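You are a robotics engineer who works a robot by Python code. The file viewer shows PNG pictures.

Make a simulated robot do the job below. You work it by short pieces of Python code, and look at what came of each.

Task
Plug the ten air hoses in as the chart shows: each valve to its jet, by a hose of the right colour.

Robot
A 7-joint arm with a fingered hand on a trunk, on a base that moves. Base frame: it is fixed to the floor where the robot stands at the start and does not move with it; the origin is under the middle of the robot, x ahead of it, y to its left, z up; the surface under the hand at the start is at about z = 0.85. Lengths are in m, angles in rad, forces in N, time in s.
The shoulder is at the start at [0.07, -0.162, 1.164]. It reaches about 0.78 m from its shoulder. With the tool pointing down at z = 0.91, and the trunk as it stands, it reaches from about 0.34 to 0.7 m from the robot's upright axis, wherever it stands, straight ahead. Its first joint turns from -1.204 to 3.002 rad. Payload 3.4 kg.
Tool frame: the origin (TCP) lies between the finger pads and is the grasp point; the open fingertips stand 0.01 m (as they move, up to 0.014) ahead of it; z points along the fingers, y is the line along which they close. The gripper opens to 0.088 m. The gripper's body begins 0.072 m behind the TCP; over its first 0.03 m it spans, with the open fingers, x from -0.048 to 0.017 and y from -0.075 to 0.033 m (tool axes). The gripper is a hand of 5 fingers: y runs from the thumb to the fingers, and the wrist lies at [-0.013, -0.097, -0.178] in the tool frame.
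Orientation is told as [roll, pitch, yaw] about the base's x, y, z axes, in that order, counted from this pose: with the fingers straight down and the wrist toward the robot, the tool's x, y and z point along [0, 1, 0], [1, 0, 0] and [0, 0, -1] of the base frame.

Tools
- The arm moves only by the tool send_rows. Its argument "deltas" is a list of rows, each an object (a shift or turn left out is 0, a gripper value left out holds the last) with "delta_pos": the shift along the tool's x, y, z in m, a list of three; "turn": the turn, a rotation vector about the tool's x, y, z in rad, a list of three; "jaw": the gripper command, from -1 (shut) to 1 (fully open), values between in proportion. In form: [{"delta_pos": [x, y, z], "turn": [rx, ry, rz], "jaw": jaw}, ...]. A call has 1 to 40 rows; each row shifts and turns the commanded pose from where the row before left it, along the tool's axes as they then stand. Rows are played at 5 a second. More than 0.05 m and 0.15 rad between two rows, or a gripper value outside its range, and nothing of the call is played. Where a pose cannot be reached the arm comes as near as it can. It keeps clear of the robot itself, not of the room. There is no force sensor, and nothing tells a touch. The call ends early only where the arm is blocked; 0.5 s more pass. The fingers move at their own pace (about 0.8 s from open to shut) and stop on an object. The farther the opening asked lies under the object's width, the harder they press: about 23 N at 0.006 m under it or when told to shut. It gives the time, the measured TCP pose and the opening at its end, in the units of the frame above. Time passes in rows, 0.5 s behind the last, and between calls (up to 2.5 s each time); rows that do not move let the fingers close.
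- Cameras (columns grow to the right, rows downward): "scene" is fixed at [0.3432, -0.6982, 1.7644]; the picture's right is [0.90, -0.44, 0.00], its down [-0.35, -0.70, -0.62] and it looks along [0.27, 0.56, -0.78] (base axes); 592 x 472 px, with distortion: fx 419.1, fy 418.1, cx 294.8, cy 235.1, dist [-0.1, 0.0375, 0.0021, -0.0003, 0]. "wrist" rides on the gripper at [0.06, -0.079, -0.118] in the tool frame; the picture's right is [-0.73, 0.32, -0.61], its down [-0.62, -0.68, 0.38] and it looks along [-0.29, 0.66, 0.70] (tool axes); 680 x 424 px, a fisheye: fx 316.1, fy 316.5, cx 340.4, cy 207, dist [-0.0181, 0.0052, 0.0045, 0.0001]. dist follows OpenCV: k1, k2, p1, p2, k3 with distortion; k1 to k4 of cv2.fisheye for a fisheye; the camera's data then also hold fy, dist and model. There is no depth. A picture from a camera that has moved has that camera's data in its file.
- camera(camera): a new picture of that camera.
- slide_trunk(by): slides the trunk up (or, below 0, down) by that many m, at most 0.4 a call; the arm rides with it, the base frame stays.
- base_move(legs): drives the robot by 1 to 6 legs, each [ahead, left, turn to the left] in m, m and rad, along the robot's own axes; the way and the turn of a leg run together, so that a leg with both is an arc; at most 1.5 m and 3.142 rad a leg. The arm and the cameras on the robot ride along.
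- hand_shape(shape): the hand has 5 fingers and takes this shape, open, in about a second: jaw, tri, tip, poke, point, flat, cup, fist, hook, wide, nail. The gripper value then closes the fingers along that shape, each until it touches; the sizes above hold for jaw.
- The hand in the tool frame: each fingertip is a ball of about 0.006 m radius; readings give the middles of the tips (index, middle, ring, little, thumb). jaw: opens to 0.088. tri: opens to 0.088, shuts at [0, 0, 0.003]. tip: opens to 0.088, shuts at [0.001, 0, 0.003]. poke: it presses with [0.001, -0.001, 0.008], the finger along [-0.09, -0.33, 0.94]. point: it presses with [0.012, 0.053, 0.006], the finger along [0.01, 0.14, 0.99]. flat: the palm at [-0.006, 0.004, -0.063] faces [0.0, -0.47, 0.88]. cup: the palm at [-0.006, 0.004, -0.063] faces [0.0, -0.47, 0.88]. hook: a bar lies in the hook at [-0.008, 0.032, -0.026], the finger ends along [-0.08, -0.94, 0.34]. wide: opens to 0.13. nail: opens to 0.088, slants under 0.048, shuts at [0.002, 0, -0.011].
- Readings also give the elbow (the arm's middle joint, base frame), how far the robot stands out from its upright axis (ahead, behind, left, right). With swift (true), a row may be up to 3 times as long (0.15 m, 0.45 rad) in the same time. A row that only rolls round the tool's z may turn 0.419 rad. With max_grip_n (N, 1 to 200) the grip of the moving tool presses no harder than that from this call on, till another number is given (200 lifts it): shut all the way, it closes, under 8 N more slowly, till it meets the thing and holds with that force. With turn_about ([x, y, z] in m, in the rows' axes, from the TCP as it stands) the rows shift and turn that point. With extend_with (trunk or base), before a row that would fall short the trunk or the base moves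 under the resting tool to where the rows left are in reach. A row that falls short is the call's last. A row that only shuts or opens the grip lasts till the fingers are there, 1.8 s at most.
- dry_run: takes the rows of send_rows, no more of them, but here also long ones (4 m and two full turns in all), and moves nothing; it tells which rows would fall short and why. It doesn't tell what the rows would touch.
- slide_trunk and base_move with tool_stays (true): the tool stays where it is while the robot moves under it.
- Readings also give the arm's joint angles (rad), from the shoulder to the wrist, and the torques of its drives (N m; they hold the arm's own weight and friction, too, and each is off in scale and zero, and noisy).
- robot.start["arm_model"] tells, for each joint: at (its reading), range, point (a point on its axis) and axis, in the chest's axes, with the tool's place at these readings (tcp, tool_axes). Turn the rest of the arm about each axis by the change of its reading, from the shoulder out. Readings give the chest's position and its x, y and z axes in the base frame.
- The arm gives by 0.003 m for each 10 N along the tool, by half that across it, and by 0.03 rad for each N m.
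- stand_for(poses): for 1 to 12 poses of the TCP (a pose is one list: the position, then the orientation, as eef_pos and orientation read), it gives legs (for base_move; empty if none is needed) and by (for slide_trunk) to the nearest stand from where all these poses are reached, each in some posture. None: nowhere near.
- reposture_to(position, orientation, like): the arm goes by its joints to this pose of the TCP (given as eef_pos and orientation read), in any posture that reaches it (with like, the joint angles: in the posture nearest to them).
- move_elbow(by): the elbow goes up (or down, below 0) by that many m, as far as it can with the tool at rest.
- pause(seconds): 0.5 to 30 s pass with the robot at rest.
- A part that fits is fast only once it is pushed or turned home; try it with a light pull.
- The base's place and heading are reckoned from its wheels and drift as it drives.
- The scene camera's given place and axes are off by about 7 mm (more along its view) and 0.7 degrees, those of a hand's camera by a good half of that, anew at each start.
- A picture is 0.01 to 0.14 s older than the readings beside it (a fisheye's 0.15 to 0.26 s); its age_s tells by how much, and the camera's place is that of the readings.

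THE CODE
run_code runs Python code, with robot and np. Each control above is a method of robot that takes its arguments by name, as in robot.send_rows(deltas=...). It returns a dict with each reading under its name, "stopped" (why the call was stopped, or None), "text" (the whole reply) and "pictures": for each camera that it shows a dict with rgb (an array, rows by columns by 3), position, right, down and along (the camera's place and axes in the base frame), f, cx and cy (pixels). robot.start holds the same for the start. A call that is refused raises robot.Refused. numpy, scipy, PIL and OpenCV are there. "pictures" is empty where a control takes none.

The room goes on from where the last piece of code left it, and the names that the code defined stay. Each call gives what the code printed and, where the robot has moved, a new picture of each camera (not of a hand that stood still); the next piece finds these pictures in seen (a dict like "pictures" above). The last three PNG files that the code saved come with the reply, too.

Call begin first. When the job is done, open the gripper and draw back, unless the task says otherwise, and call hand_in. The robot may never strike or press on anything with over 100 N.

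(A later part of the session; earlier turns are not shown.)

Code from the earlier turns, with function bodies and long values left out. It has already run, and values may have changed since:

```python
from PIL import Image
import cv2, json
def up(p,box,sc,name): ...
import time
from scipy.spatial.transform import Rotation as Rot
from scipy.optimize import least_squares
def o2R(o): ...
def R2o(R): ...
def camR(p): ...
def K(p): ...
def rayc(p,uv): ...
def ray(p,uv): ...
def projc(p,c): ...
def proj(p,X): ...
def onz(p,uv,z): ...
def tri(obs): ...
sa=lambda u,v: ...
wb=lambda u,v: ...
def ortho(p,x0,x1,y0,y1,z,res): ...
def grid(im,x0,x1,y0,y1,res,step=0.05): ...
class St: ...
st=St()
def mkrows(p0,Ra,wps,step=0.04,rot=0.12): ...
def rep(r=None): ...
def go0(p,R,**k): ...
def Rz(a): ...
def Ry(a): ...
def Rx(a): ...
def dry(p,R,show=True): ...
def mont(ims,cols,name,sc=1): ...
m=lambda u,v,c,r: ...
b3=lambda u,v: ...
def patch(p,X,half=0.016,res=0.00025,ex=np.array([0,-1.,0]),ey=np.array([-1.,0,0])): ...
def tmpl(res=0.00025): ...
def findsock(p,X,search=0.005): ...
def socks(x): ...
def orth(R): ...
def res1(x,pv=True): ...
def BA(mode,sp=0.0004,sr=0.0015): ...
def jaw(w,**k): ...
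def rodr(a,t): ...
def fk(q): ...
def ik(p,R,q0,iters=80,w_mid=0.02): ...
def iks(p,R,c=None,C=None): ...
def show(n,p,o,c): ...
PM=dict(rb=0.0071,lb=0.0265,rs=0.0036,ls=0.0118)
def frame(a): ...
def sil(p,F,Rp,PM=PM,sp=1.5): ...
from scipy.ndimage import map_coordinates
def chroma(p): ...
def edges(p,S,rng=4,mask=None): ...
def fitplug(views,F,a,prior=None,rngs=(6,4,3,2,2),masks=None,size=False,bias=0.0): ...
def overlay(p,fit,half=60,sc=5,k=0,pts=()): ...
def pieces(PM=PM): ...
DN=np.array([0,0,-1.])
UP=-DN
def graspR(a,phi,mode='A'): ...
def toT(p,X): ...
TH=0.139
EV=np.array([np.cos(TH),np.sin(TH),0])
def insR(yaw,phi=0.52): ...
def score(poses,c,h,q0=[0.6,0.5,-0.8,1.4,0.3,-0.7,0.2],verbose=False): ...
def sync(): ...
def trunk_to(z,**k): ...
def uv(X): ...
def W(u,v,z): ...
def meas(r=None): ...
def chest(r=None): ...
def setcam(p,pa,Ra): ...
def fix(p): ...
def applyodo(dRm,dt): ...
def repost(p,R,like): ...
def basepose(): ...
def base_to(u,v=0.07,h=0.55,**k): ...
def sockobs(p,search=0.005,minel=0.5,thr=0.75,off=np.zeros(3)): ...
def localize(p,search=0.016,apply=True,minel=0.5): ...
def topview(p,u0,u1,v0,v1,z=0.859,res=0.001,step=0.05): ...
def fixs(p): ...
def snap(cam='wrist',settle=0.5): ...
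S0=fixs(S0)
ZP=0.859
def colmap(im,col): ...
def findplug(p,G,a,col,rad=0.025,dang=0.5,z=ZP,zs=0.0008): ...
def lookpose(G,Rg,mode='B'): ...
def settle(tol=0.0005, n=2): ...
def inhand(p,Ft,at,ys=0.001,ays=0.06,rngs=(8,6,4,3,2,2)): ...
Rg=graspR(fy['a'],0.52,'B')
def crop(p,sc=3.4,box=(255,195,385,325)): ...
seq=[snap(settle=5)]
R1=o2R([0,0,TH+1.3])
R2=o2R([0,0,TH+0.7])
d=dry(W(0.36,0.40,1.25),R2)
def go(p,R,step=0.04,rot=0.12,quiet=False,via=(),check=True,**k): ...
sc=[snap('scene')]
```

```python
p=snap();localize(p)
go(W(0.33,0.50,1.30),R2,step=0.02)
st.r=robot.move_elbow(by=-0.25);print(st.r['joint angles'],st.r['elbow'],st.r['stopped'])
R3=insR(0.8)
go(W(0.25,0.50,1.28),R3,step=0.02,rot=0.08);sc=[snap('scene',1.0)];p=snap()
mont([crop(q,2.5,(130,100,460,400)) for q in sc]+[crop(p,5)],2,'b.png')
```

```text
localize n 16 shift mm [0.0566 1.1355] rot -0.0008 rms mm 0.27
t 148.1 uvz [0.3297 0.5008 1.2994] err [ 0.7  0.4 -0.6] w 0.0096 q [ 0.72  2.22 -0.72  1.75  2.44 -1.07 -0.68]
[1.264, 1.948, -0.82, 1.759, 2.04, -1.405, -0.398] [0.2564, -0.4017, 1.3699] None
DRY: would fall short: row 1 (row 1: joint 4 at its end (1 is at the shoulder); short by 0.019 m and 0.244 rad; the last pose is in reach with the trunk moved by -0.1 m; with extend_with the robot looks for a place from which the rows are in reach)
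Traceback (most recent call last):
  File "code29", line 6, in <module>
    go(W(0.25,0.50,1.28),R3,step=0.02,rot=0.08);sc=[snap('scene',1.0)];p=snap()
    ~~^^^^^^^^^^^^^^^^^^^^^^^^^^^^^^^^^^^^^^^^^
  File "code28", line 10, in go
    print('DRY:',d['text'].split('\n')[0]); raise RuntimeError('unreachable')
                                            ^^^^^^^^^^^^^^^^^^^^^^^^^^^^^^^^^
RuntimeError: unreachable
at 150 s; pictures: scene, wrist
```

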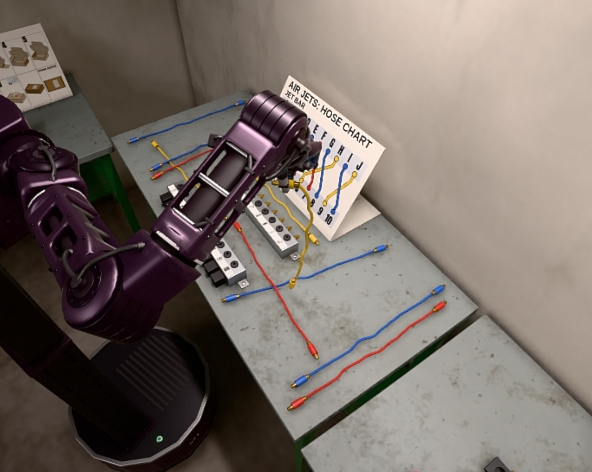

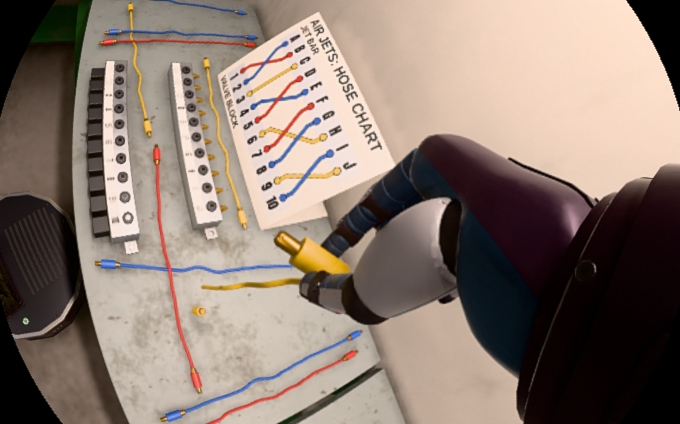

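```python
sync()
seq=[snap(settle=1.0)];sc=[snap('scene',0)];seq.append(snap(settle=2.0));sc.append(snap('scene',0))
print(st.r['grip_width'],st.r['fingertips'])
mont([crop(p,3,(150,200,400,350)) for p in seq],2,'a.png')
mont([crop(q,5,(240,150,360,310)) for q in sc],2,'b.png')
```

```text
0.0094 [[0.0008, 0.0104, 0.0031], [-0.0071, -0.0018, -0.0484], [-0.0215, -0.0038, -0.0536], [-0.0303, -0.005, -0.058], [0.0016, -0.0127, 0.0034]]
at 158 s; pictures: scene, wrist, a.png, b.png
```

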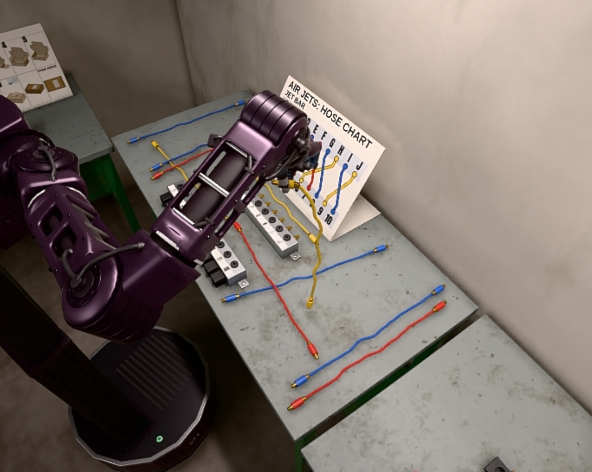

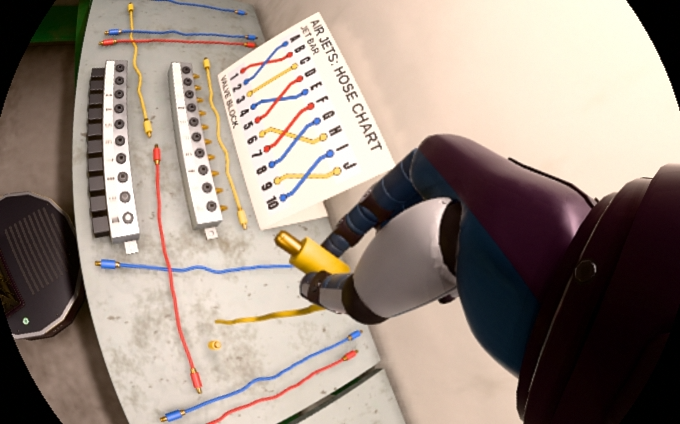

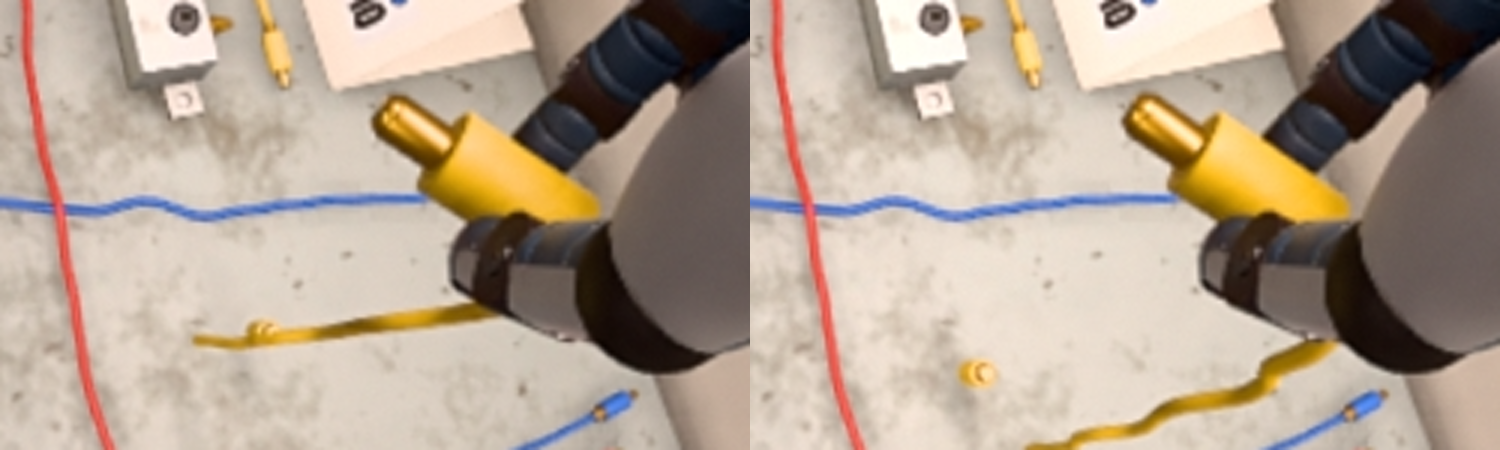

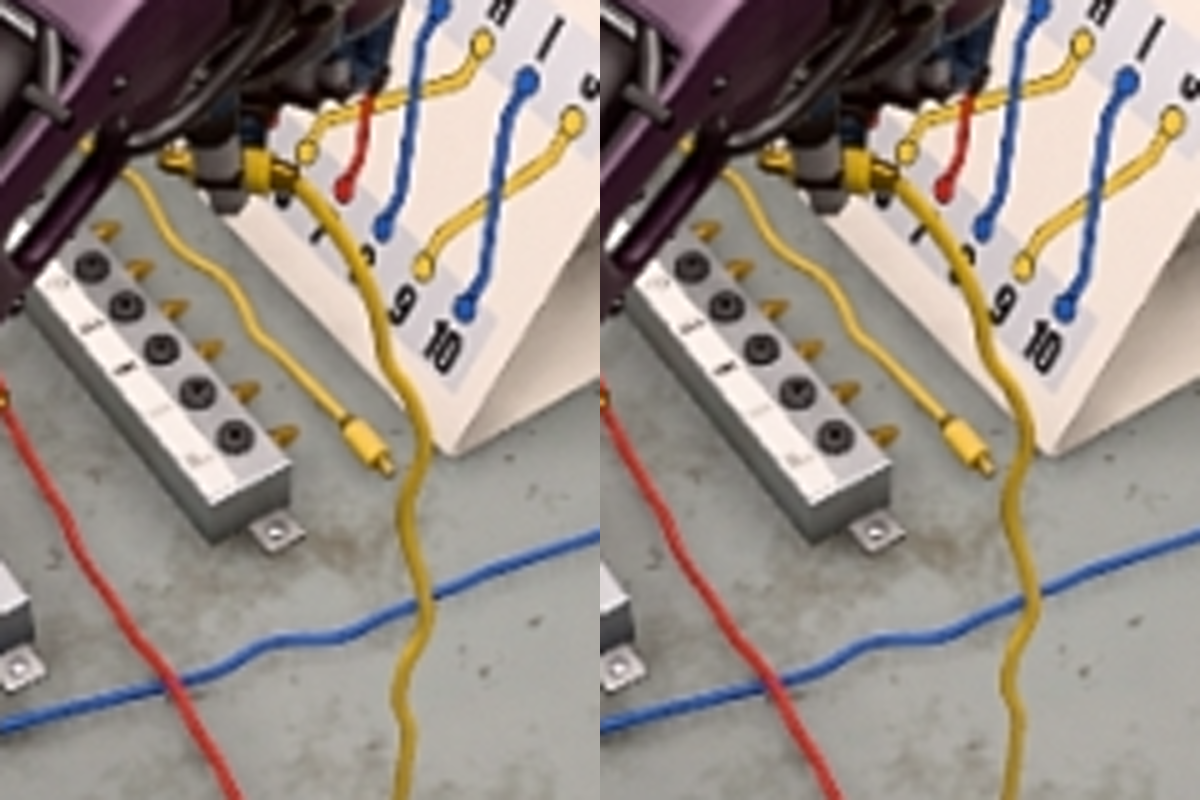

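```python
def thumbmask(p):
    im=p['rgb'].astype(np.float32);C=chroma(p);m=np.zeros(C.shape,np.uint8)
    tips=np.array(p['r']['fingertips']);t=proj(p,p['fp']+p['fR']@tips[4])[0]
    poly=np.array([t+[-19,2],t+[-14,-13],t+[0,-18],t+[12,-19],t+[32,-14],t+[40,-45],t+[120,-60],t+[120,60],t+[-15,30]],np.int32)
    cv2.fillPoly(m,[poly],1);return m
def inhand(p,Ft,at,ys=0.0005,ays=0.02,rngs=(8,6,4,3,2,2),quiet=False):
    tips=np.array(p['r']['fingertips']);c=(tips[0]+tips[4])/2
    def pr(F,a):
        Ft_=toT(p,F);at_=p['fR'].T@a;g=Ft_+at_*((c-Ft_)@at_)
        return np.array([(g[1]-c[1])/ys,at_[1]/ays])*3
    f=fitplug([p],p['fp']+p['fR']@Ft,p['fR']@at,prior=pr,rngs=rngs,masks=[thumbmask(p)],bias=0.3)
    f['Ft']=toT(p,f['F']);f['at']=p['fR'].T@f['a'];f['tt']=toT(p,f['tip'])
    g=f['Ft']+f['at']*((c-f['Ft'])@f['at']);f['phi']=np.arctan2(f['at'][2],f['at'][0])
    if not quiet: print('inhand tip',np.round(f['tt']*1000,1),'ay',np.round(f['at'][1],3),'phi',round(np.degrees(f['phi']),1),'back',round((f['Ft']-g)@f['at']*1000,1),'off',np.round((g-c)*1000,1),'n',f['n'],'rms',round(f['rms'],2),'w',p['r']['grip_width'])
    return f
def inhand0(p,phis=np.radians(np.arange(-20,61,5)),**k):
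    tips=np.array(p['r']['fingertips']);c=(tips[0]+tips[4])/2;C=chroma(p);M=thumbmask(p);best=(-1e9,)
    for ph in phis:
        at=np.array([np.cos(ph),0,np.sin(ph)]);nn=np.array([np.sin(ph),0,-np.cos(ph)])
        for back in (0.012,0.015,0.018,0.021):
            for off in (-0.002,0.0005,0.003):
                Ft=c+at*back+nn*off;S=sil(p,p['fp']+p['fR']@Ft,frame(p['fR']@at),sp=4)[0]
                U_=np.array([x[2] for x in S]);N=np.array([x[3] for x in S]);ok=M[U_[:,1].astype(int),U_[:,0].astype(int)]==0
                v=lambda Q:np.minimum(map_coordinates(C,[Q[:,1],Q[:,0]],order=1),90)
                sc_=((v(U_-3*N)-v(U_+3*N))*ok).sum()
                if sc_>best[0]: best=(sc_,Ft,at)
    return inhand(p,best[1],best[2],rngs=(4,3,2,2),**k)
t0=time.time();f=inhand0(seq[-1]);print(time.time()-t0);ims=[overlay(seq[-1],f,65,4)]
jaw(0.0,max_grip_n=200);p=snap(settle=2);f=inhand(p,f['Ft'],f['at']);ims.append(overlay(p,f,65,4))
Rb=st.R.copy();Pb=st.p.copy()
for ang in (0.3,0.6):
    go(Pb-UP*0.01,Rb@Ry(ang),step=0.01,rot=0.05);p=snap(settle=2);f=inhand(p,f['Ft'],f['at']);ims.append(overlay(p,f,65,4));print('stem dir',uv(f['a']))
mont(ims,4,'a.png',0.85)
```

```text
inhand tip [27.  -1.4  8.3] ay -0.004 phi 6.7 back 14.0 off [-0.2 -0.2  2. ] n 84 rms 0.4 w 0.0094
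0.8508293628692627
inhand tip [28.3 -1.1  6.2] ay -0.004 phi 3.5 back 14.0 off [-0.1 -0.   1.2] n 83 rms 0.3 w 0.0078
t 166.2 uvz [0.3303 0.5007 1.2916] err [-0.  -0.6  2.2] w 0.008 q [ 0.96  1.96 -0.76  1.54  2.37 -1.4  -0.51]
inhand tip [28.2 -1.1  6.4] ay -0.005 phi 2.8 back 14.2 off [-0.1 -0.2  1.5] n 80 rms 0.43 w 0.008
stem dir [-0.7419 -0.6229  0.2482]
DRY: would fall short: row 1 (row 1: joint 5, 6 at its end (1 is at the shoulder); short by 0.001 m and 0.087 rad; the last pose is in reach with the trunk moved by 0.05 m; with extend_with the robot looks for a place from which the rows are in reach)
Traceback (most recent call last):
  File "code31", line 33, in <module>
    go(Pb-UP*0.01,Rb@Ry(ang),step=0.01,rot=0.05);p=snap(settle=2);f=inhand(p,f['Ft'],f['at']);ims.append(overlay(p,f,65,4));print('stem dir',uv(f['a']))
    ~~^^^^^^^^^^^^^^^^^^^^^^^^^^^^^^^^^^^^^^^^^^
  File "code28", line 10, in go
    print('DRY:',d['text'].split('\n')[0]); raise RuntimeError('unreachable')
                                            ^^^^^^^^^^^^^^^^^^^^^^^^^^^^^^^^^
RuntimeError: unreachable
at 169 s; pictures: scene, wrist
```

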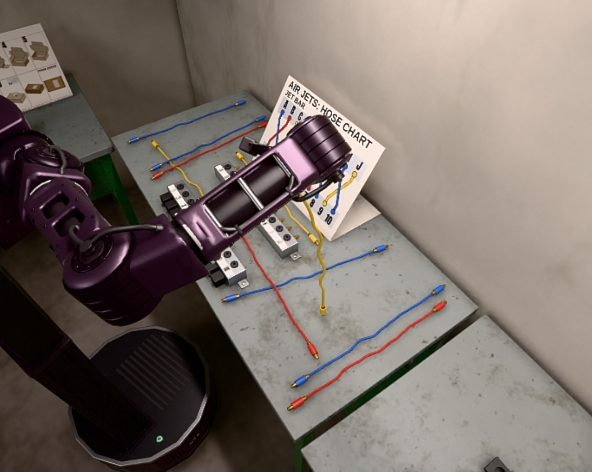

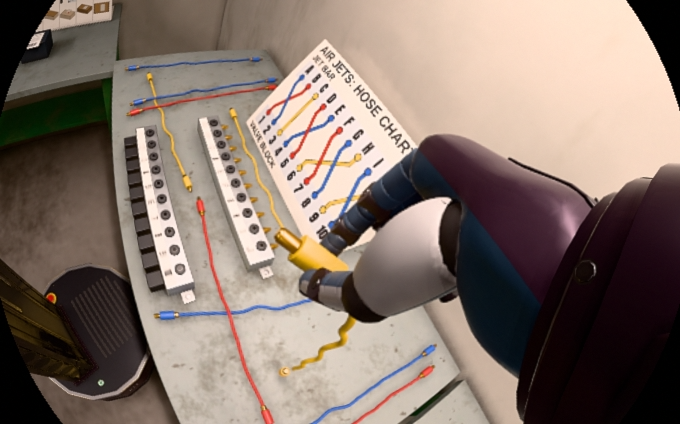

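```python
ims=[]
for ang in (-0.3,-0.6,-0.9):
    go(Pb-UP*0.02,Rb@Ry(ang),step=0.01,rot=0.05);p=snap(settle=2);f=inhand(p,f['Ft'],f['at']);ims.append(overlay(p,f,65,4));print('stem dir',uv(f['a']))
    mont(ims,3,'a.png',0.85)
```

```text
t 176.1 uvz [0.3299 0.5002 1.2811] err [-0.5 -0.2  1.7] w 0.0079 q [ 0.96  2.22 -0.81  2.02  2.   -0.92 -0.48]
inhand tip [27.7 -1.3  3.7] ay -0.001 phi -5.8 back 13.4 off [ 0.3 -0.   2.8] n 78 rms 0.25 w 0.0067
stem dir [-0.7502 -0.6313 -0.1965]
t 180.5 uvz [0.3297 0.5005 1.2807] err [-0.3  0.   1.3] w 0.0068 q [ 0.93  2.33 -0.85  2.25  1.61 -0.7  -0.27]
inhand tip [27.4 -1.4  8.4] ay 0.002 phi 4.1 back 14.3 off [-0.2 -0.   2.8] n 79 rms 0.33 w 0.0068
stem dir [-0.6027 -0.5017 -0.6205]
t 185.7 uvz [0.3296 0.5001 1.2809] err [-0.7  0.   1.5] w 0.0068 q [ 1.02  2.33 -0.94  2.46  1.01 -0.74  0.07]
inhand tip [24.7 -1.1 16.4] ay -0.002 phi 20.9 back 15.9 off [-1.4 -0.   3.6] n 71 rms 0.47 w 0.0068
stem dir [-0.2304 -0.199  -0.9525]
at 188 s; pictures: scene, wrist, a.png
```

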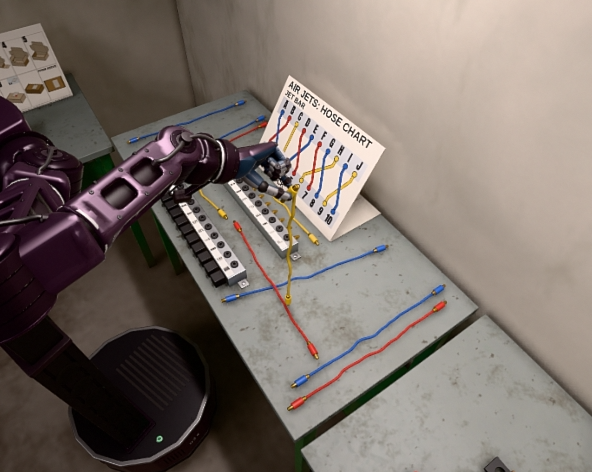

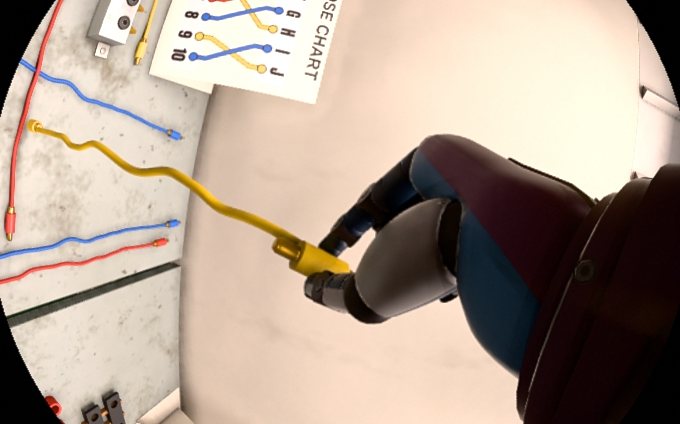

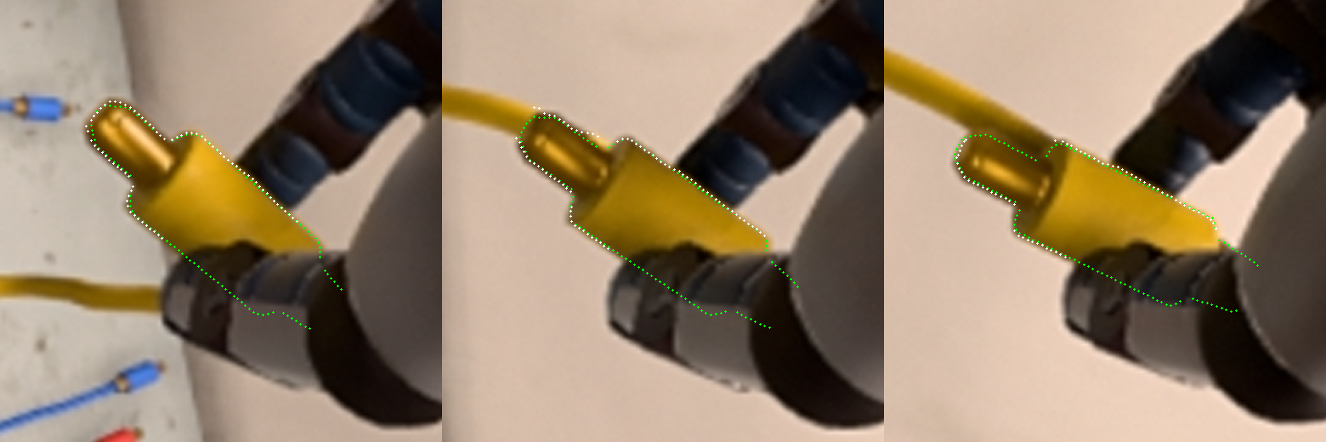

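```python
jaw(0.0,max_grip_n=12)
Rl=o2R([0.1,0,TH+1.2])
go(W(0.36,0.62,1.24),o2R([0,0,TH+0.7]),step=0.015,rot=0.06)
p=snap(settle=1.5);f=inhand(p,f['Ft'],f['at'],ays=0.1);ims=[overlay(p,f,65,4)]
go(W(0.37,0.60,1.12),o2R([0,0,TH+1.0]),step=0.015,rot=0.06);sc=[snap('scene')]
go(W(0.37,0.46,0.98),Rl,step=0.015,rot=0.06);sc.append(snap('scene'))
p=snap();f=inhand(p,f['Ft'],f['at'],ays=0.1);ims.append(overlay(p,f,65,4))
mont(ims,2,'a.png',0.85);mont([crop(q,2.5,(150,130,460,430)) for q in sc],2,'b.png')
```

```text
t 196.3 uvz [0.3595 0.6209 1.2418] err [0.8 0.6 1.8] w 0.0076 q [ 0.2   1.66  0.07  1.24  1.96 -1.34 -0.66]
inhand tip [26.9 -5.5  3.9] ay -0.133 phi -3.9 back 14.8 off [ 0.1 -0.1  2.2] n 89 rms 0.33 w 0.0076
t 200.9 uvz [0.3705 0.5997 1.1205] err [-0.2 -0.5  0.5] w 0.0076 q [ 0.43  1.64 -0.6   1.18  2.3  -1.17 -1.23]
t 205.0 uvz [0.3702 0.4588 0.9818] err [-1.1 -0.3  1.8] w 0.0065 q [ 0.54  1.76 -1.43  1.44  2.85 -0.89 -1.92]
inhand tip [26.7 -4.7  3.5] ay -0.105 phi -7.1 back 14.4 off [ 0.4 -0.   3.2] n 77 rms 0.3 w 0.0065
at 206 s; pictures: scene, wrist, a.png, b.png
```

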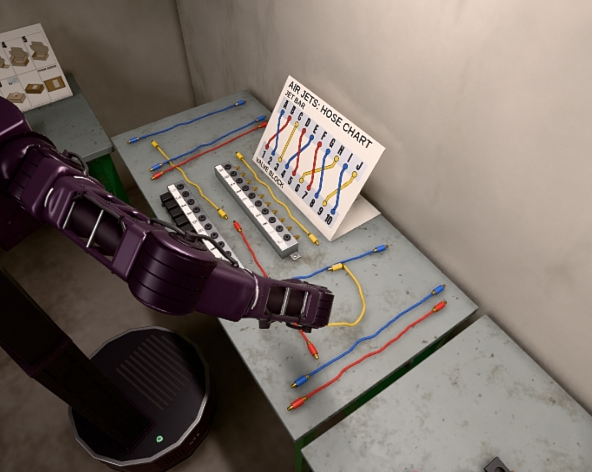

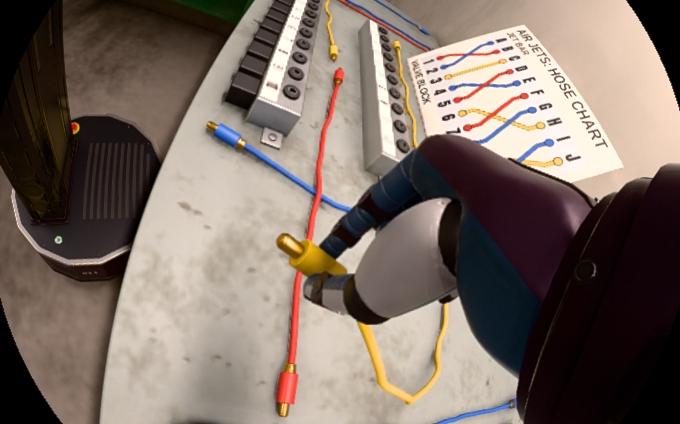

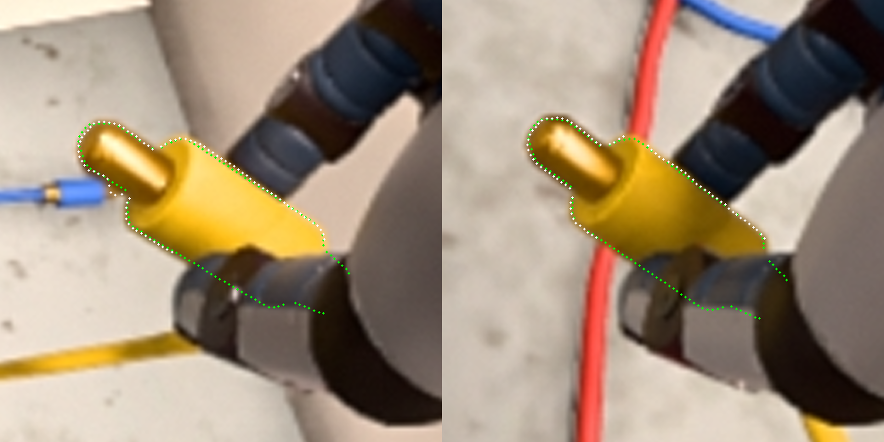

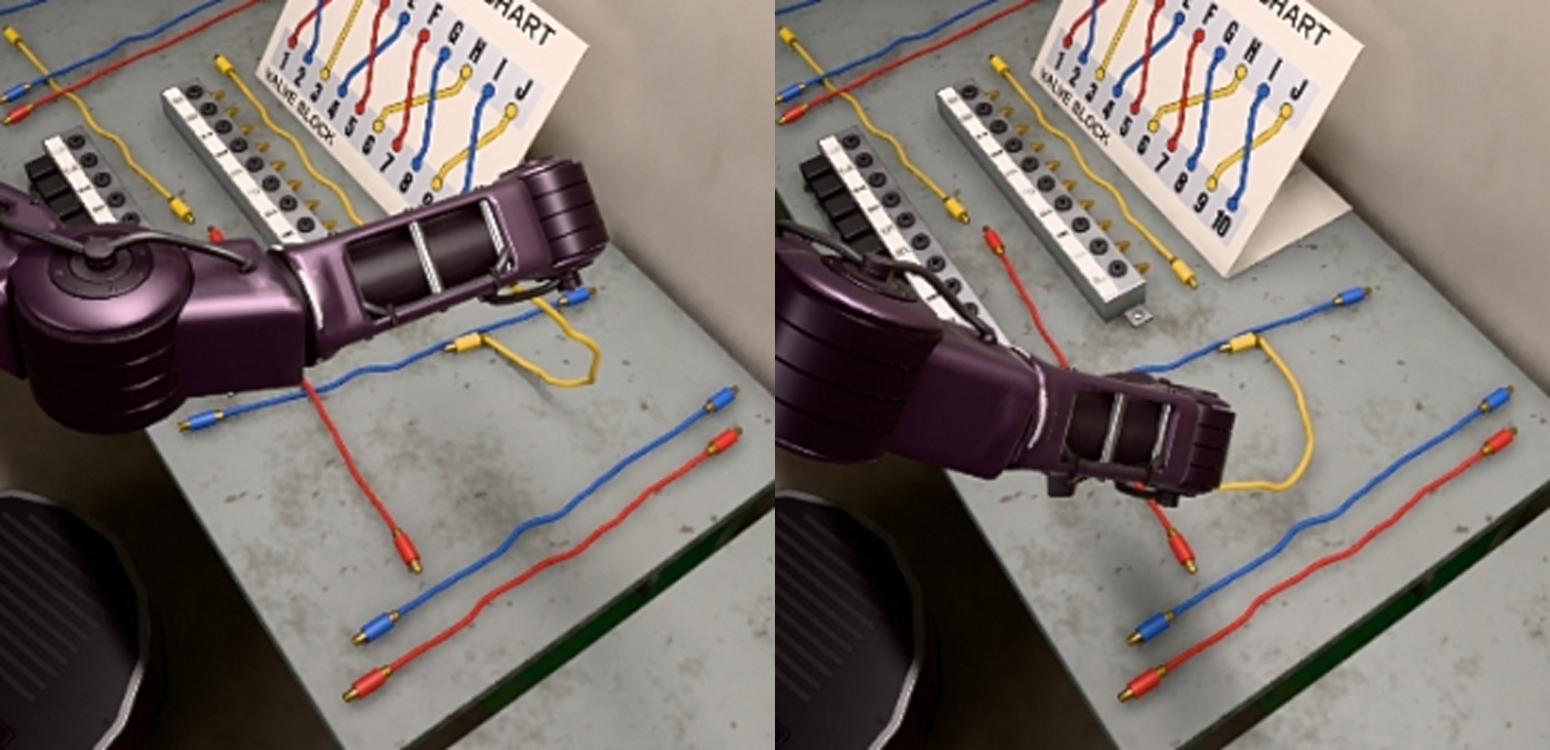

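```python
Rl=o2R([-0.08,0,TH+0.9])
go(W(0.33,0.42,0.90),Rl,step=0.015,rot=0.06)
go(W(0.33,0.42,0.8635),Rl,step=0.008);jaw(0.034)
go(W(0.33,0.42,0.93),Rl,step=0.02)
go(W(0.36,0.62,0.96),o2R([0,0,TH+0.3]));p=snap()
Image.fromarray(topview(p,0.15,0.55,0.35,0.85,res=0.0006)).save('a.png')
```

```text
t 208.0 uvz [0.3313 0.4175 0.9019] err [-2.3 -1.7  1.9] w 0.0065 q [ 1.46  1.85 -2.45  1.78  2.88 -0.23 -2.01]
DRY: would fall short: row 1 (row 1: joint 3, 5 at its end (1 is at the shoulder); short by 0.028 m and 0.0 rad; another posture of the arm reaches the last pose; with extend_with the robot looks for a place from which the rows are in reach)
Traceback (most recent call last):
  File "code34", line 4, in <module>
    go(W(0.33,0.42,0.8635),Rl,step=0.008);jaw(0.034)
    ~~^^^^^^^^^^^^^^^^^^^^^^^^^^^^^^^^^^^
  File "code28", line 10, in go
    print('DRY:',d['text'].split('\n')[0]); raise RuntimeError('unreachable')
                                            ^^^^^^^^^^^^^^^^^^^^^^^^^^^^^^^^^
RuntimeError: unreachable
at 208 s; pictures: scene, wrist
```

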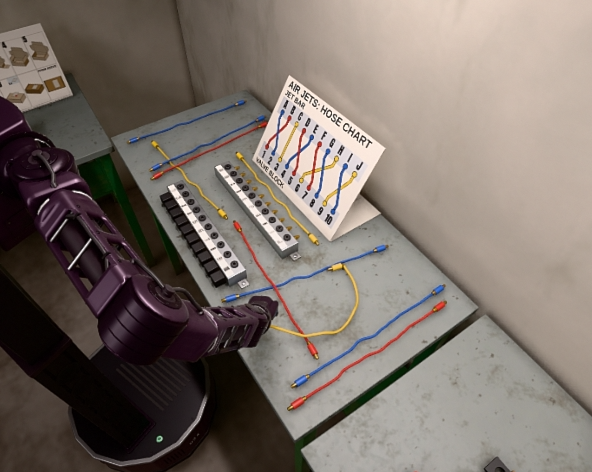

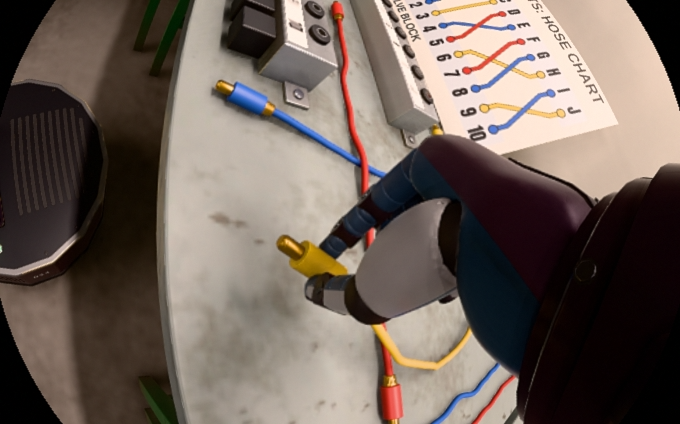

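```python
st.r=robot.slide_trunk(by=-0.038);sync();print(uv(st.p))
jaw(0.034)
st.r=robot.slide_trunk(by=0.1);sync()
c,C=chest();print(c)
tgt=(W(0.36,0.60,1.0),o2R([0,0,TH+0.3]))
sol=iks(*tgt)
for q,mg,P in sol: print(q,mg,P[3])
```

```text
[0.3314 0.4179 0.8654]
[0.0503 0.0028 1.38  ]
[ 0.5659  1.5179 -1.289   1.3702  2.0439 -0.2282 -0.4569] 0.8184042059605217 [ 0.3632 -0.3591  1.3466]
[ 0.8488  1.5197 -1.5918  1.3697 -1.041   0.2136  2.6455] 0.35642327069997437 [ 0.3656 -0.3578  1.3495]
at 213 s; pictures: scene, wrist
```

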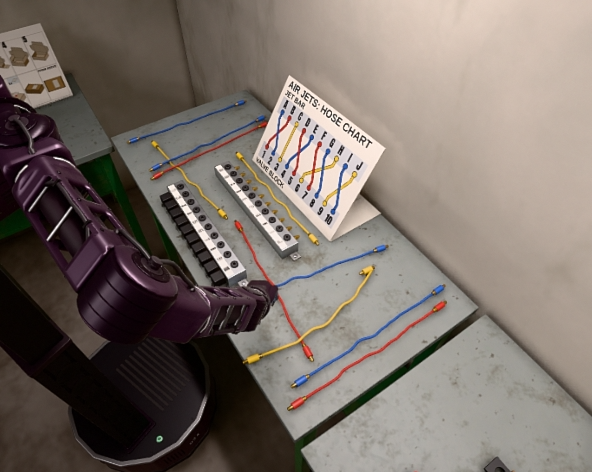

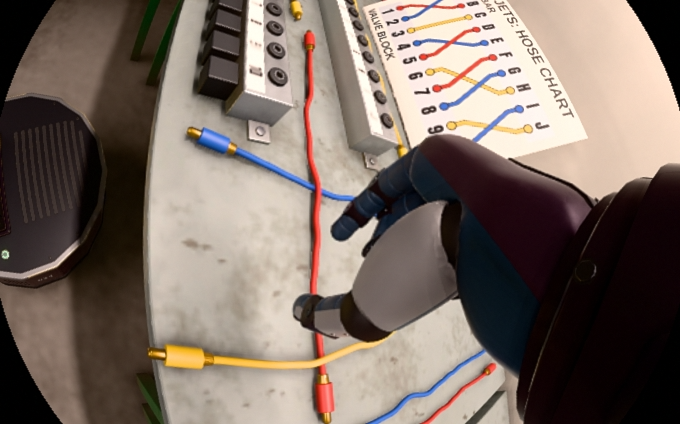

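```python
repost(W(0.40,0.70,1.0),o2R([0,0,TH+0.3]),sol[0][0]);p=snap()
Image.fromarray(topview(p,0.25,0.55,0.55,0.85,res=0.0004)).save('a.png')
```

```text
Traceback (most recent call last):
  File "code36", line 2, in <module>
    repost(W(0.40,0.70,1.0),o2R([0,0,TH+0.3]),sol[0][0]);p=snap()
    ~~~~~~^^^^^^^^^^^^^^^^^^^^^^^^^^^^^^^^^^^^^^^^^^^^^^
  File "code20", line 23, in repost
    st.r=robot.reposture_to(position=[float(a) for a in po],orientation=[float(a) for a in R2o(st.oR.T@R)],like=[float(a) for a in like]);st.p=np.array(p,float);st.R=R;rep();print(st.r['joint angles'],st.r['elbow'])
         ~~~~~~~~~~~~~~~~~~^^^^^^^^^^^^^^^^^^^^^^^^^^^^^^^^^^^^^^^^^^^^^^^^^^^^^^^^^^^^^^^^^^^^^^^^^^^^^^^^^^^^^^^^^^^^^^^^^^^^^^^^^^^^^^
Refused: it found no way there; nothing moved
at 213 s; pictures: scene, wrist
```

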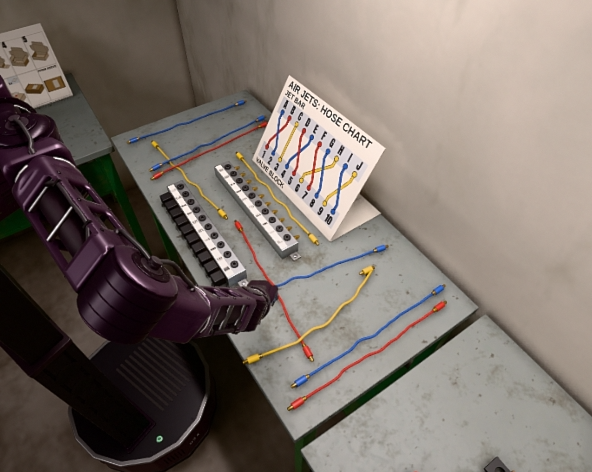

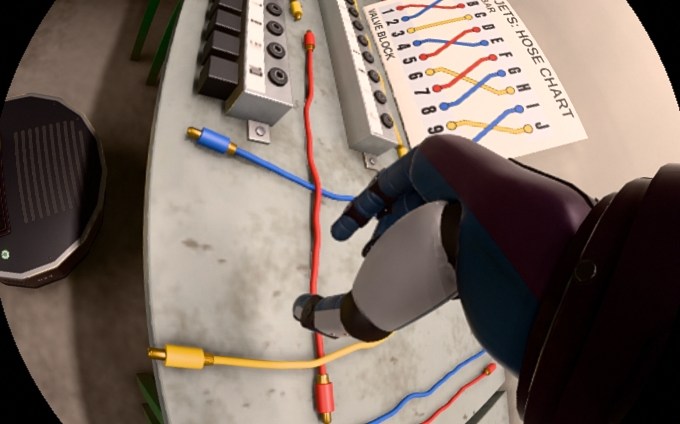

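```python
repost(W(0.36,0.60,1.05),o2R([0,0,TH+0.3]),sol[0][0])
trunk_to(1.28,tool_stays=True)
go(W(0.44,0.70,0.97),o2R([0,0,TH+0.0]));p=snap()
Image.fromarray(topview(p,0.25,0.55,0.55,0.85,res=0.0004)).save('a.png')
```

```text
t 215.9 p [ 0.6456 -0.2736  1.0485] o [0.002, 0.003, 0.444] w 0.0357 err [ 1.4746 -0.2398 -1.5   ] [ 0.0005  0.0036 -0.0043] stop None
[0.819, 1.628, -1.429, 1.491, 1.855, -0.332, -0.251] [0.3465, -0.3702, 1.374]
t 219.2 uvz [0.4399 0.698  0.9688] err [-2.  -0.2 -1.2] w 0.0357 q [ 0.9   1.29 -1.18  0.74  1.89 -0.65 -0.39]
at 220 s; pictures: scene, wrist, a.png
```

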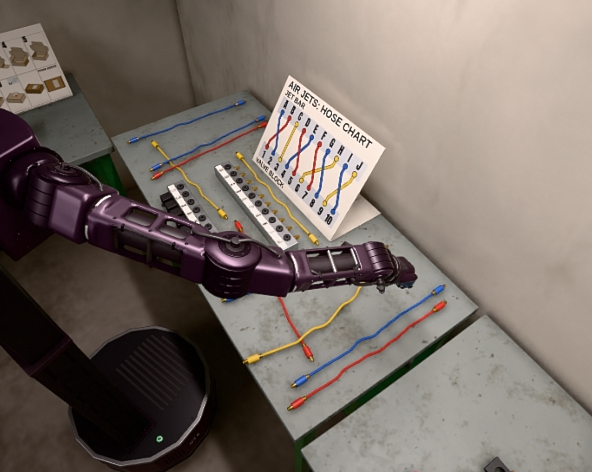

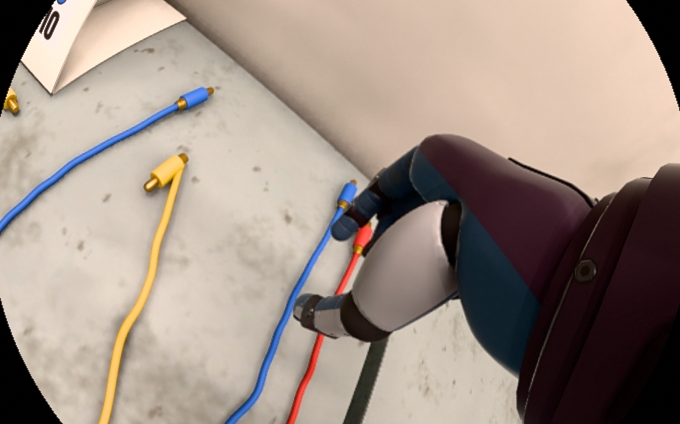

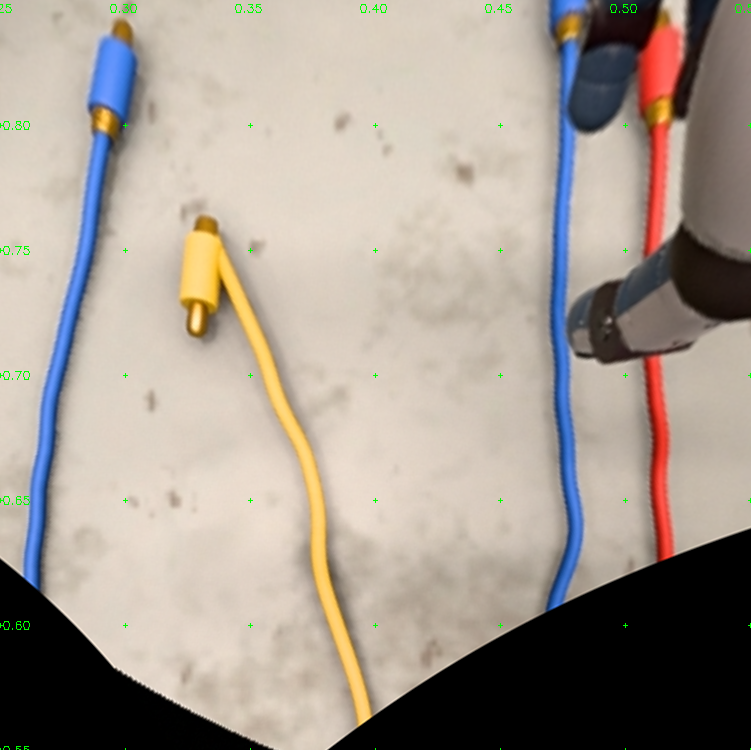

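```python
def ikq(p,R,q0,c=None,C=None,iters=60):
    if c is None: c,C=chest()
    q,e,mg,P=ik(C.T@(np.array(p)-c),C.T@R,q0,iters);return q,e,mg,c+P@C.T
HANDPTS=np.array([[0,0.025,0.009],[0,-0.025,0.009],[-0.048,0.03,-0.025],[-0.048,0,-0.025],[0.075,-0.078,-0.116],[0.055,-0.078,-0.1],[0.02,0.035,-0.05],[-0.06,-0.097,-0.178],[0.035,-0.097,-0.178],[-0.013,-0.14,-0.16]])
def chartgap(X):
    U_=uv(X);d=(0.711+(U_[...,2]-0.851)*0.62-U_[...,1])*0.85
    return np.where((U_[...,0]>-0.26)&(U_[...,0]<0.25)&(U_[...,2]<1.16),d,0.9-U_[...,1])
def jpath(q0,q1,n=12):
    c,C=chest();zm=9;cg=9
    for t in np.linspace(0,1,n):
        p,R,P,A=fk(q0+(q1-q0)*t);X=c+(p+HANDPTS@R.T)@C.T;zm=min(zm,X[:,2].min());cg=min(cg,chartgap(X).min())
    return zm,cg
def air(p,R,zmin=0.93,q0=None,quiet=False):
    qc=np.array(st.r['joint angles']);best=None
    for sd in ([qc] if q0 is None else [])+[q0 if q0 is not None else [0.6,0.8,-0.9,1.5,0.8,-0.7,0.0]]:
        q,e,mg,P=ikq(p,R,sd)
        if e<0.002:
            sc_=min(mg,0.35)-0.05*np.abs(q-qc).max()-(0.3 if q[5]>0.2 else 0)
            if best is None or sc_>best[0]: best=(sc_,q,mg)
    if best is None: raise RuntimeError('no IK')
    q=best[1];zm,cg=jpath(qc,q);z0=min(jpath(qc,qc,1)[0],jpath(q,q,1)[0])
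    if zm<min(zmin,z0-0.004) or cg<0.01: raise RuntimeError('path low/near chart %.3f %.3f'%(zm,cg))
    po=st.oR.T@(np.array(p)-st.ot)
    st.r=robot.reposture_to(position=[float(a) for a in po],orientation=[float(a) for a in R2o(st.oR.T@R)],like=[float(a) for a in q]);st.p=np.array(p,float);st.R=R
    pm,Rm=meas()
    if not quiet: print('air t',st.r['time_s'],'uvz',uv(pm),'err',np.round((pm-st.p)*1000,1),'w',st.r['grip_width'],'q',np.round(st.r['joint angles'],2))
    if st.r['stopped'] or np.linalg.norm(pm-st.p)>0.01: sync();raise RuntimeError(str(st.r['stopped']))
TSIG=np.array([0.35,0.35,0.2,0.12,0.06,0.04,0.04])
def force(tau0,pt=np.zeros(3),r=None):
    r=r or st.r;c,C=chest(r);t,R,P,A=fk(r['joint angles']);J=np.cross(A,t+R@pt-P)@C.T
    d=np.array(r['joint torques'])-tau0
    return np.linalg.lstsq(np.vstack([-J/TSIG[:,None],np.eye(3)/10]),np.r_[d/TSIG,0,0,0],rcond=None)[0]
def nudge(d,**k):
    st.r=robot.send_rows(deltas=[{'delta_pos':(st.R.T@np.array(d,float)).tolist()}],**k);st.p=st.p+np.array(d,float)
def tau(n=2):
    T_=[st.r['joint torques']]
    for i in range(n-1): st.r=robot.send_rows(deltas=[{}]);T_.append(st.r['joint torques'])
    return np.mean(T_,0)
def touchdown(Pg,Rg,fth=2.5,verbose=True):
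    go(Pg+UP*0.005,Rg,step=0.008,quiet=True);nudge(DN*0.001);nudge(DN*0.001);t0=tau();log=[]
    for i in range(12):
        nudge(DN*0.0008);F=force(t0);log.append((round((st.p[2]-Pg[2])*1000,1),round(F[2],1)))
        if F[2]>fth: break
    if verbose: print('touch',[(float(a),float(b)) for a,b in log[-4:]],'z',round(meas()[0][2],4))
go(W(0.40,0.62,1.08),o2R([0,0,TH+0.3]))
base_to(0.31,0.06,0.55)
Gy=onz(S0,[(253,359)],ZP)[0];print(uv(Gy))
PHI=0.6;Rg=graspR(-EV,PHI,'B')
air(lookpose(Gy,Rg)+UP*0.06,Rg);go(lookpose(Gy,Rg),Rg);p=snap()
fy=findplug(p,Gy,-EV,'y');Image.fromarray(overlay(p,fy,80,3)).save('a.png')
```

```text
t 221.2 uvz [0.3986 0.619  1.0781] err [-1.2  1.3 -1.9] w 0.0357 q [ 0.89  1.74 -1.11  1.4   1.93 -0.76 -0.38]
base u,v,h [0.308 0.058 0.545] stop None
[0.3784 0.3685 0.859 ]
air t 225.9 uvz [0.3906 0.3988 0.9545] err [ 0.3 -0.2  0.5] w 0.0357 q [ 0.68  1.34 -1.21  1.92  2.15 -1.02 -0.8 ]
t 226.8 uvz [0.3898 0.4016 0.8939] err [ 2.9  1.  -0.1] w 0.0357 q [ 0.59  1.23 -1.23  1.76  2.13 -0.99 -0.93]
plug uv [0.3712 0.358  0.8606] dir [-0.2341 -0.9694 -0.074 ] n 92 rms 0.36 score 1270
at 227 s; pictures: scene, wrist, a.png
```

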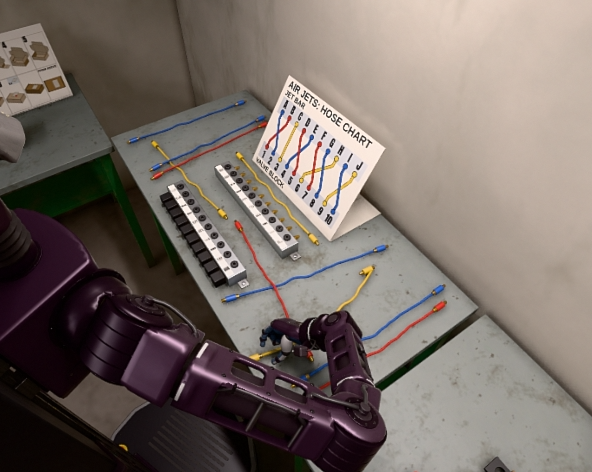

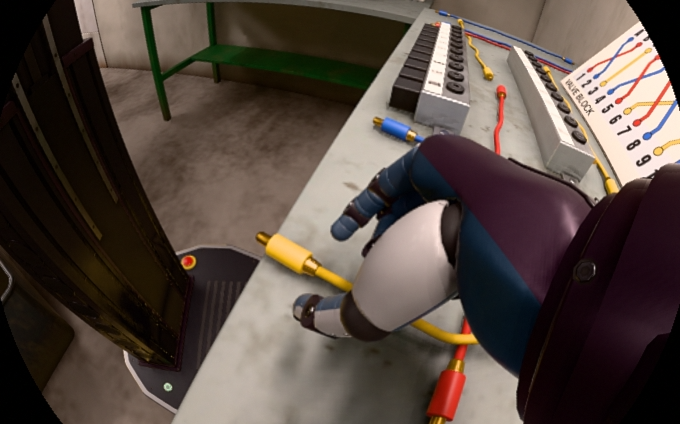

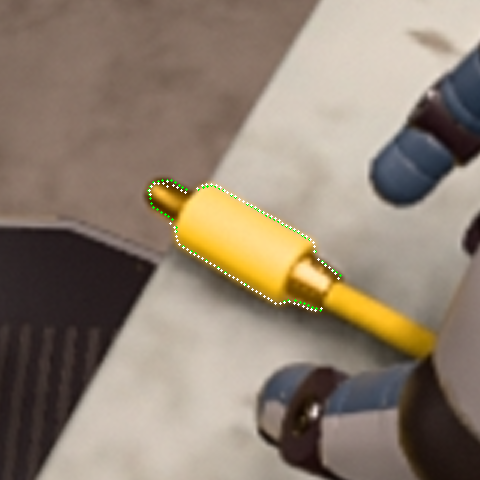

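```python
def fitplug(views,F,a,prior=None,rngs=(6,4,3,2,2),masks=None,bias=0.3,bs=0.3,**kw):
    F=np.array(F,float);a=np.array(a,float)/np.linalg.norm(a)
    for rng in rngs:
        Rp=frame(a);E=[]
        for k,p in enumerate(views):
            e=edges(p,sil(p,F,Rp,sp=1.5 if p['model']=='fisheye' else 1.0)[0],rng,None if masks is None else masks[k])
            E.append([np.array([x[i] for x in e]) for i in range(4)] if e else None)
        def res(x):
            Rq=Rp@Rot.from_rotvec([x[3]*20,x[4]*20,0]).as_matrix();out=[]
            for p,e in zip(views,E):
                if e is None: continue
                out.append((((proj(p,F+x[:3]+e[1]@Rq.T)-e[2])*e[3]).sum(1)+bias+x[5]*1000)/0.35)
            out.append(x[:5]/0.01);out.append([x[5]*1000/bs*3])
            if prior: out.append(prior(F+x[:3],Rq[:,2]))
            return np.concatenate(out)
        npix=sum(len(e[0]) for e in E if e is not None)
        def rho(z):
            o=np.vstack([z,np.ones_like(z),np.zeros_like(z)]);zz=z[:npix];c=2.0 if rng<=3 else 16.
            o[0,:npix]=c*np.log1p(zz/c);o[1,:npix]=1/(1+zz/c);return o
        f=least_squares(res,np.zeros(6),loss=rho,x_scale=0.001,max_nfev=25);x=f.x
        F=F+x[:3];a=(Rp@Rot.from_rotvec([x[3]*20,x[4]*20,0]).as_matrix())[:,2]
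    return dict(F=F,a=a,tip=F+a*PM['ls'],n=npix,rms=float(np.median(np.abs(f.fun[:npix]))*0.35*1.48) if npix else 9,bias=bias+x[5]*1000,E=E)
ZP=0.8585
def tablefit(p,F,a,z=ZP,rngs=(6,4,3,2,2)):
    return fitplug([p],F,a,prior=lambda F,a:np.array([(F[2]-0.013*a[2]-z)/0.0001,a[2]/0.008]),rngs=rngs,masks=[thumbmask(p)])
def findplug(p,G,a,col,rad=0.025,dang=0.5,z=ZP):
    res=0.0005;a0=np.arctan2(a[1],a[0]);best=(-1e9,)
    g=np.arange(-44,45)*res;A,B=np.meshgrid(g,g[20:-20])
    for an in a0+np.arange(-dang,dang+1e-6,0.08):
        ex=np.array([np.cos(an),np.sin(an),0]);ey=np.cross(ex,UP)
        c=np.array([G[0],G[1],z]);vd=c-p['position'];vd/=np.linalg.norm(vd);wd=1/max(0.4,abs(vd[2])/np.hypot(vd[2],vd@ey))
        Tm=np.where((abs(A)<0.013)&(abs(B)<0.007*wd),1.,-0.6);Tm[(A<-0.013)&(abs(B)<0.004*wd)]=0.2;Tm[(A>0.013)&(abs(B)<0.004*wd)]=0
        im=colmap(patch(p,c,half=rad+0.022,res=res,ex=ex,ey=ey),col)
        cc=cv2.matchTemplate(im,Tm.astype(np.float32),cv2.TM_CCORR);i,j=np.unravel_index(cc.argmax(),cc.shape);n=(im.shape[0]-1)/2
        if cc[i,j]>best[0]: best=(cc[i,j],c+(j+44-n)*res*ex+(i+24-n)*res*ey,ex)
    f=tablefit(p,best[1]+0.013*best[2],best[2],z);f['score']=best[0]
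    print('plug uv',uv(f['F']),'dir',uv(f['a']),'n',f['n'],'rms',round(f['rms'],2),'bias',round(f['bias'],2),'score',int(best[0]))
    return f
def pick(f,phi=None,back=0.0195,grip=12,lift=0.02,fth=2.5,z=ZP):
    phi=PHI if phi is None else phi
    Rg=graspR(f['a'],phi,'B');G=f['F']-back*f['a'];G[2]=z;Pg=G-0.003*Rg[:,2]
    go(Pg+UP*0.022,Rg,step=0.02,quiet=True);go(Pg+UP*0.007,Rg,step=0.008,quiet=True);p=snap()
    f2=tablefit(p,f['F'],f['a'],z,rngs=(5,3,2,2));ims=[overlay(p,f2,65,3)]
    if f2['n']<50 or f2['rms']>0.7 or np.linalg.norm(f2['F']-f['F'])>0.006:
        mont(ims,1,'a.png');raise RuntimeError('second look bad %s'%([f2['n'],f2['rms'],f2['F']-f['F']]))
    tips=np.array(p['r']['fingertips']);yc=(tips[0,1]+tips[4,1])/2*0.5
    a=f2['a']+f['a'];a/=np.linalg.norm(a);Rg=graspR(a,phi,'B');G=f2['F']-back*f2['a'];G[2]=z
    e=p['fp']-st.p;e[2]=0
    Pg=G-0.003*Rg[:,2]-e-yc*Rg[:,1]
    touchdown(Pg,Rg,fth)
    jaw(0.0,max_grip_n=grip);w0=st.r['grip_width']
    go(st.p+UP*lift,Rg,step=0.008,quiet=True);p=snap();print('w closed',w0)
    h=inhand0(p,phis=phi+np.radians([-12,-6,0,6]));ims.append(overlay(p,h,65,3));mont(ims,2,'a.png');st.h=h
    return h
fy=findplug(p,Gy,-EV,'y');h=pick(fy)
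```

```text
plug uv [0.3698 0.3569 0.8584] dir [-0.2068 -0.9783 -0.0099] n 93 rms 0.35 bias 0.32 score 1266
touch [(-0.2, 0.0), (-1.0, -0.3), (-1.8, 2.4), (-2.6, 2.8)] z 0.8602
w closed 0.0162
inhand tip [26.3 -2.8 23.8] ay -0.005 phi 36.6 back 19.6 off [-0.7 -0.1  0.9] n 91 rms 0.28 w 0.0085
at 238 s; pictures: scene, wrist, a.png
```

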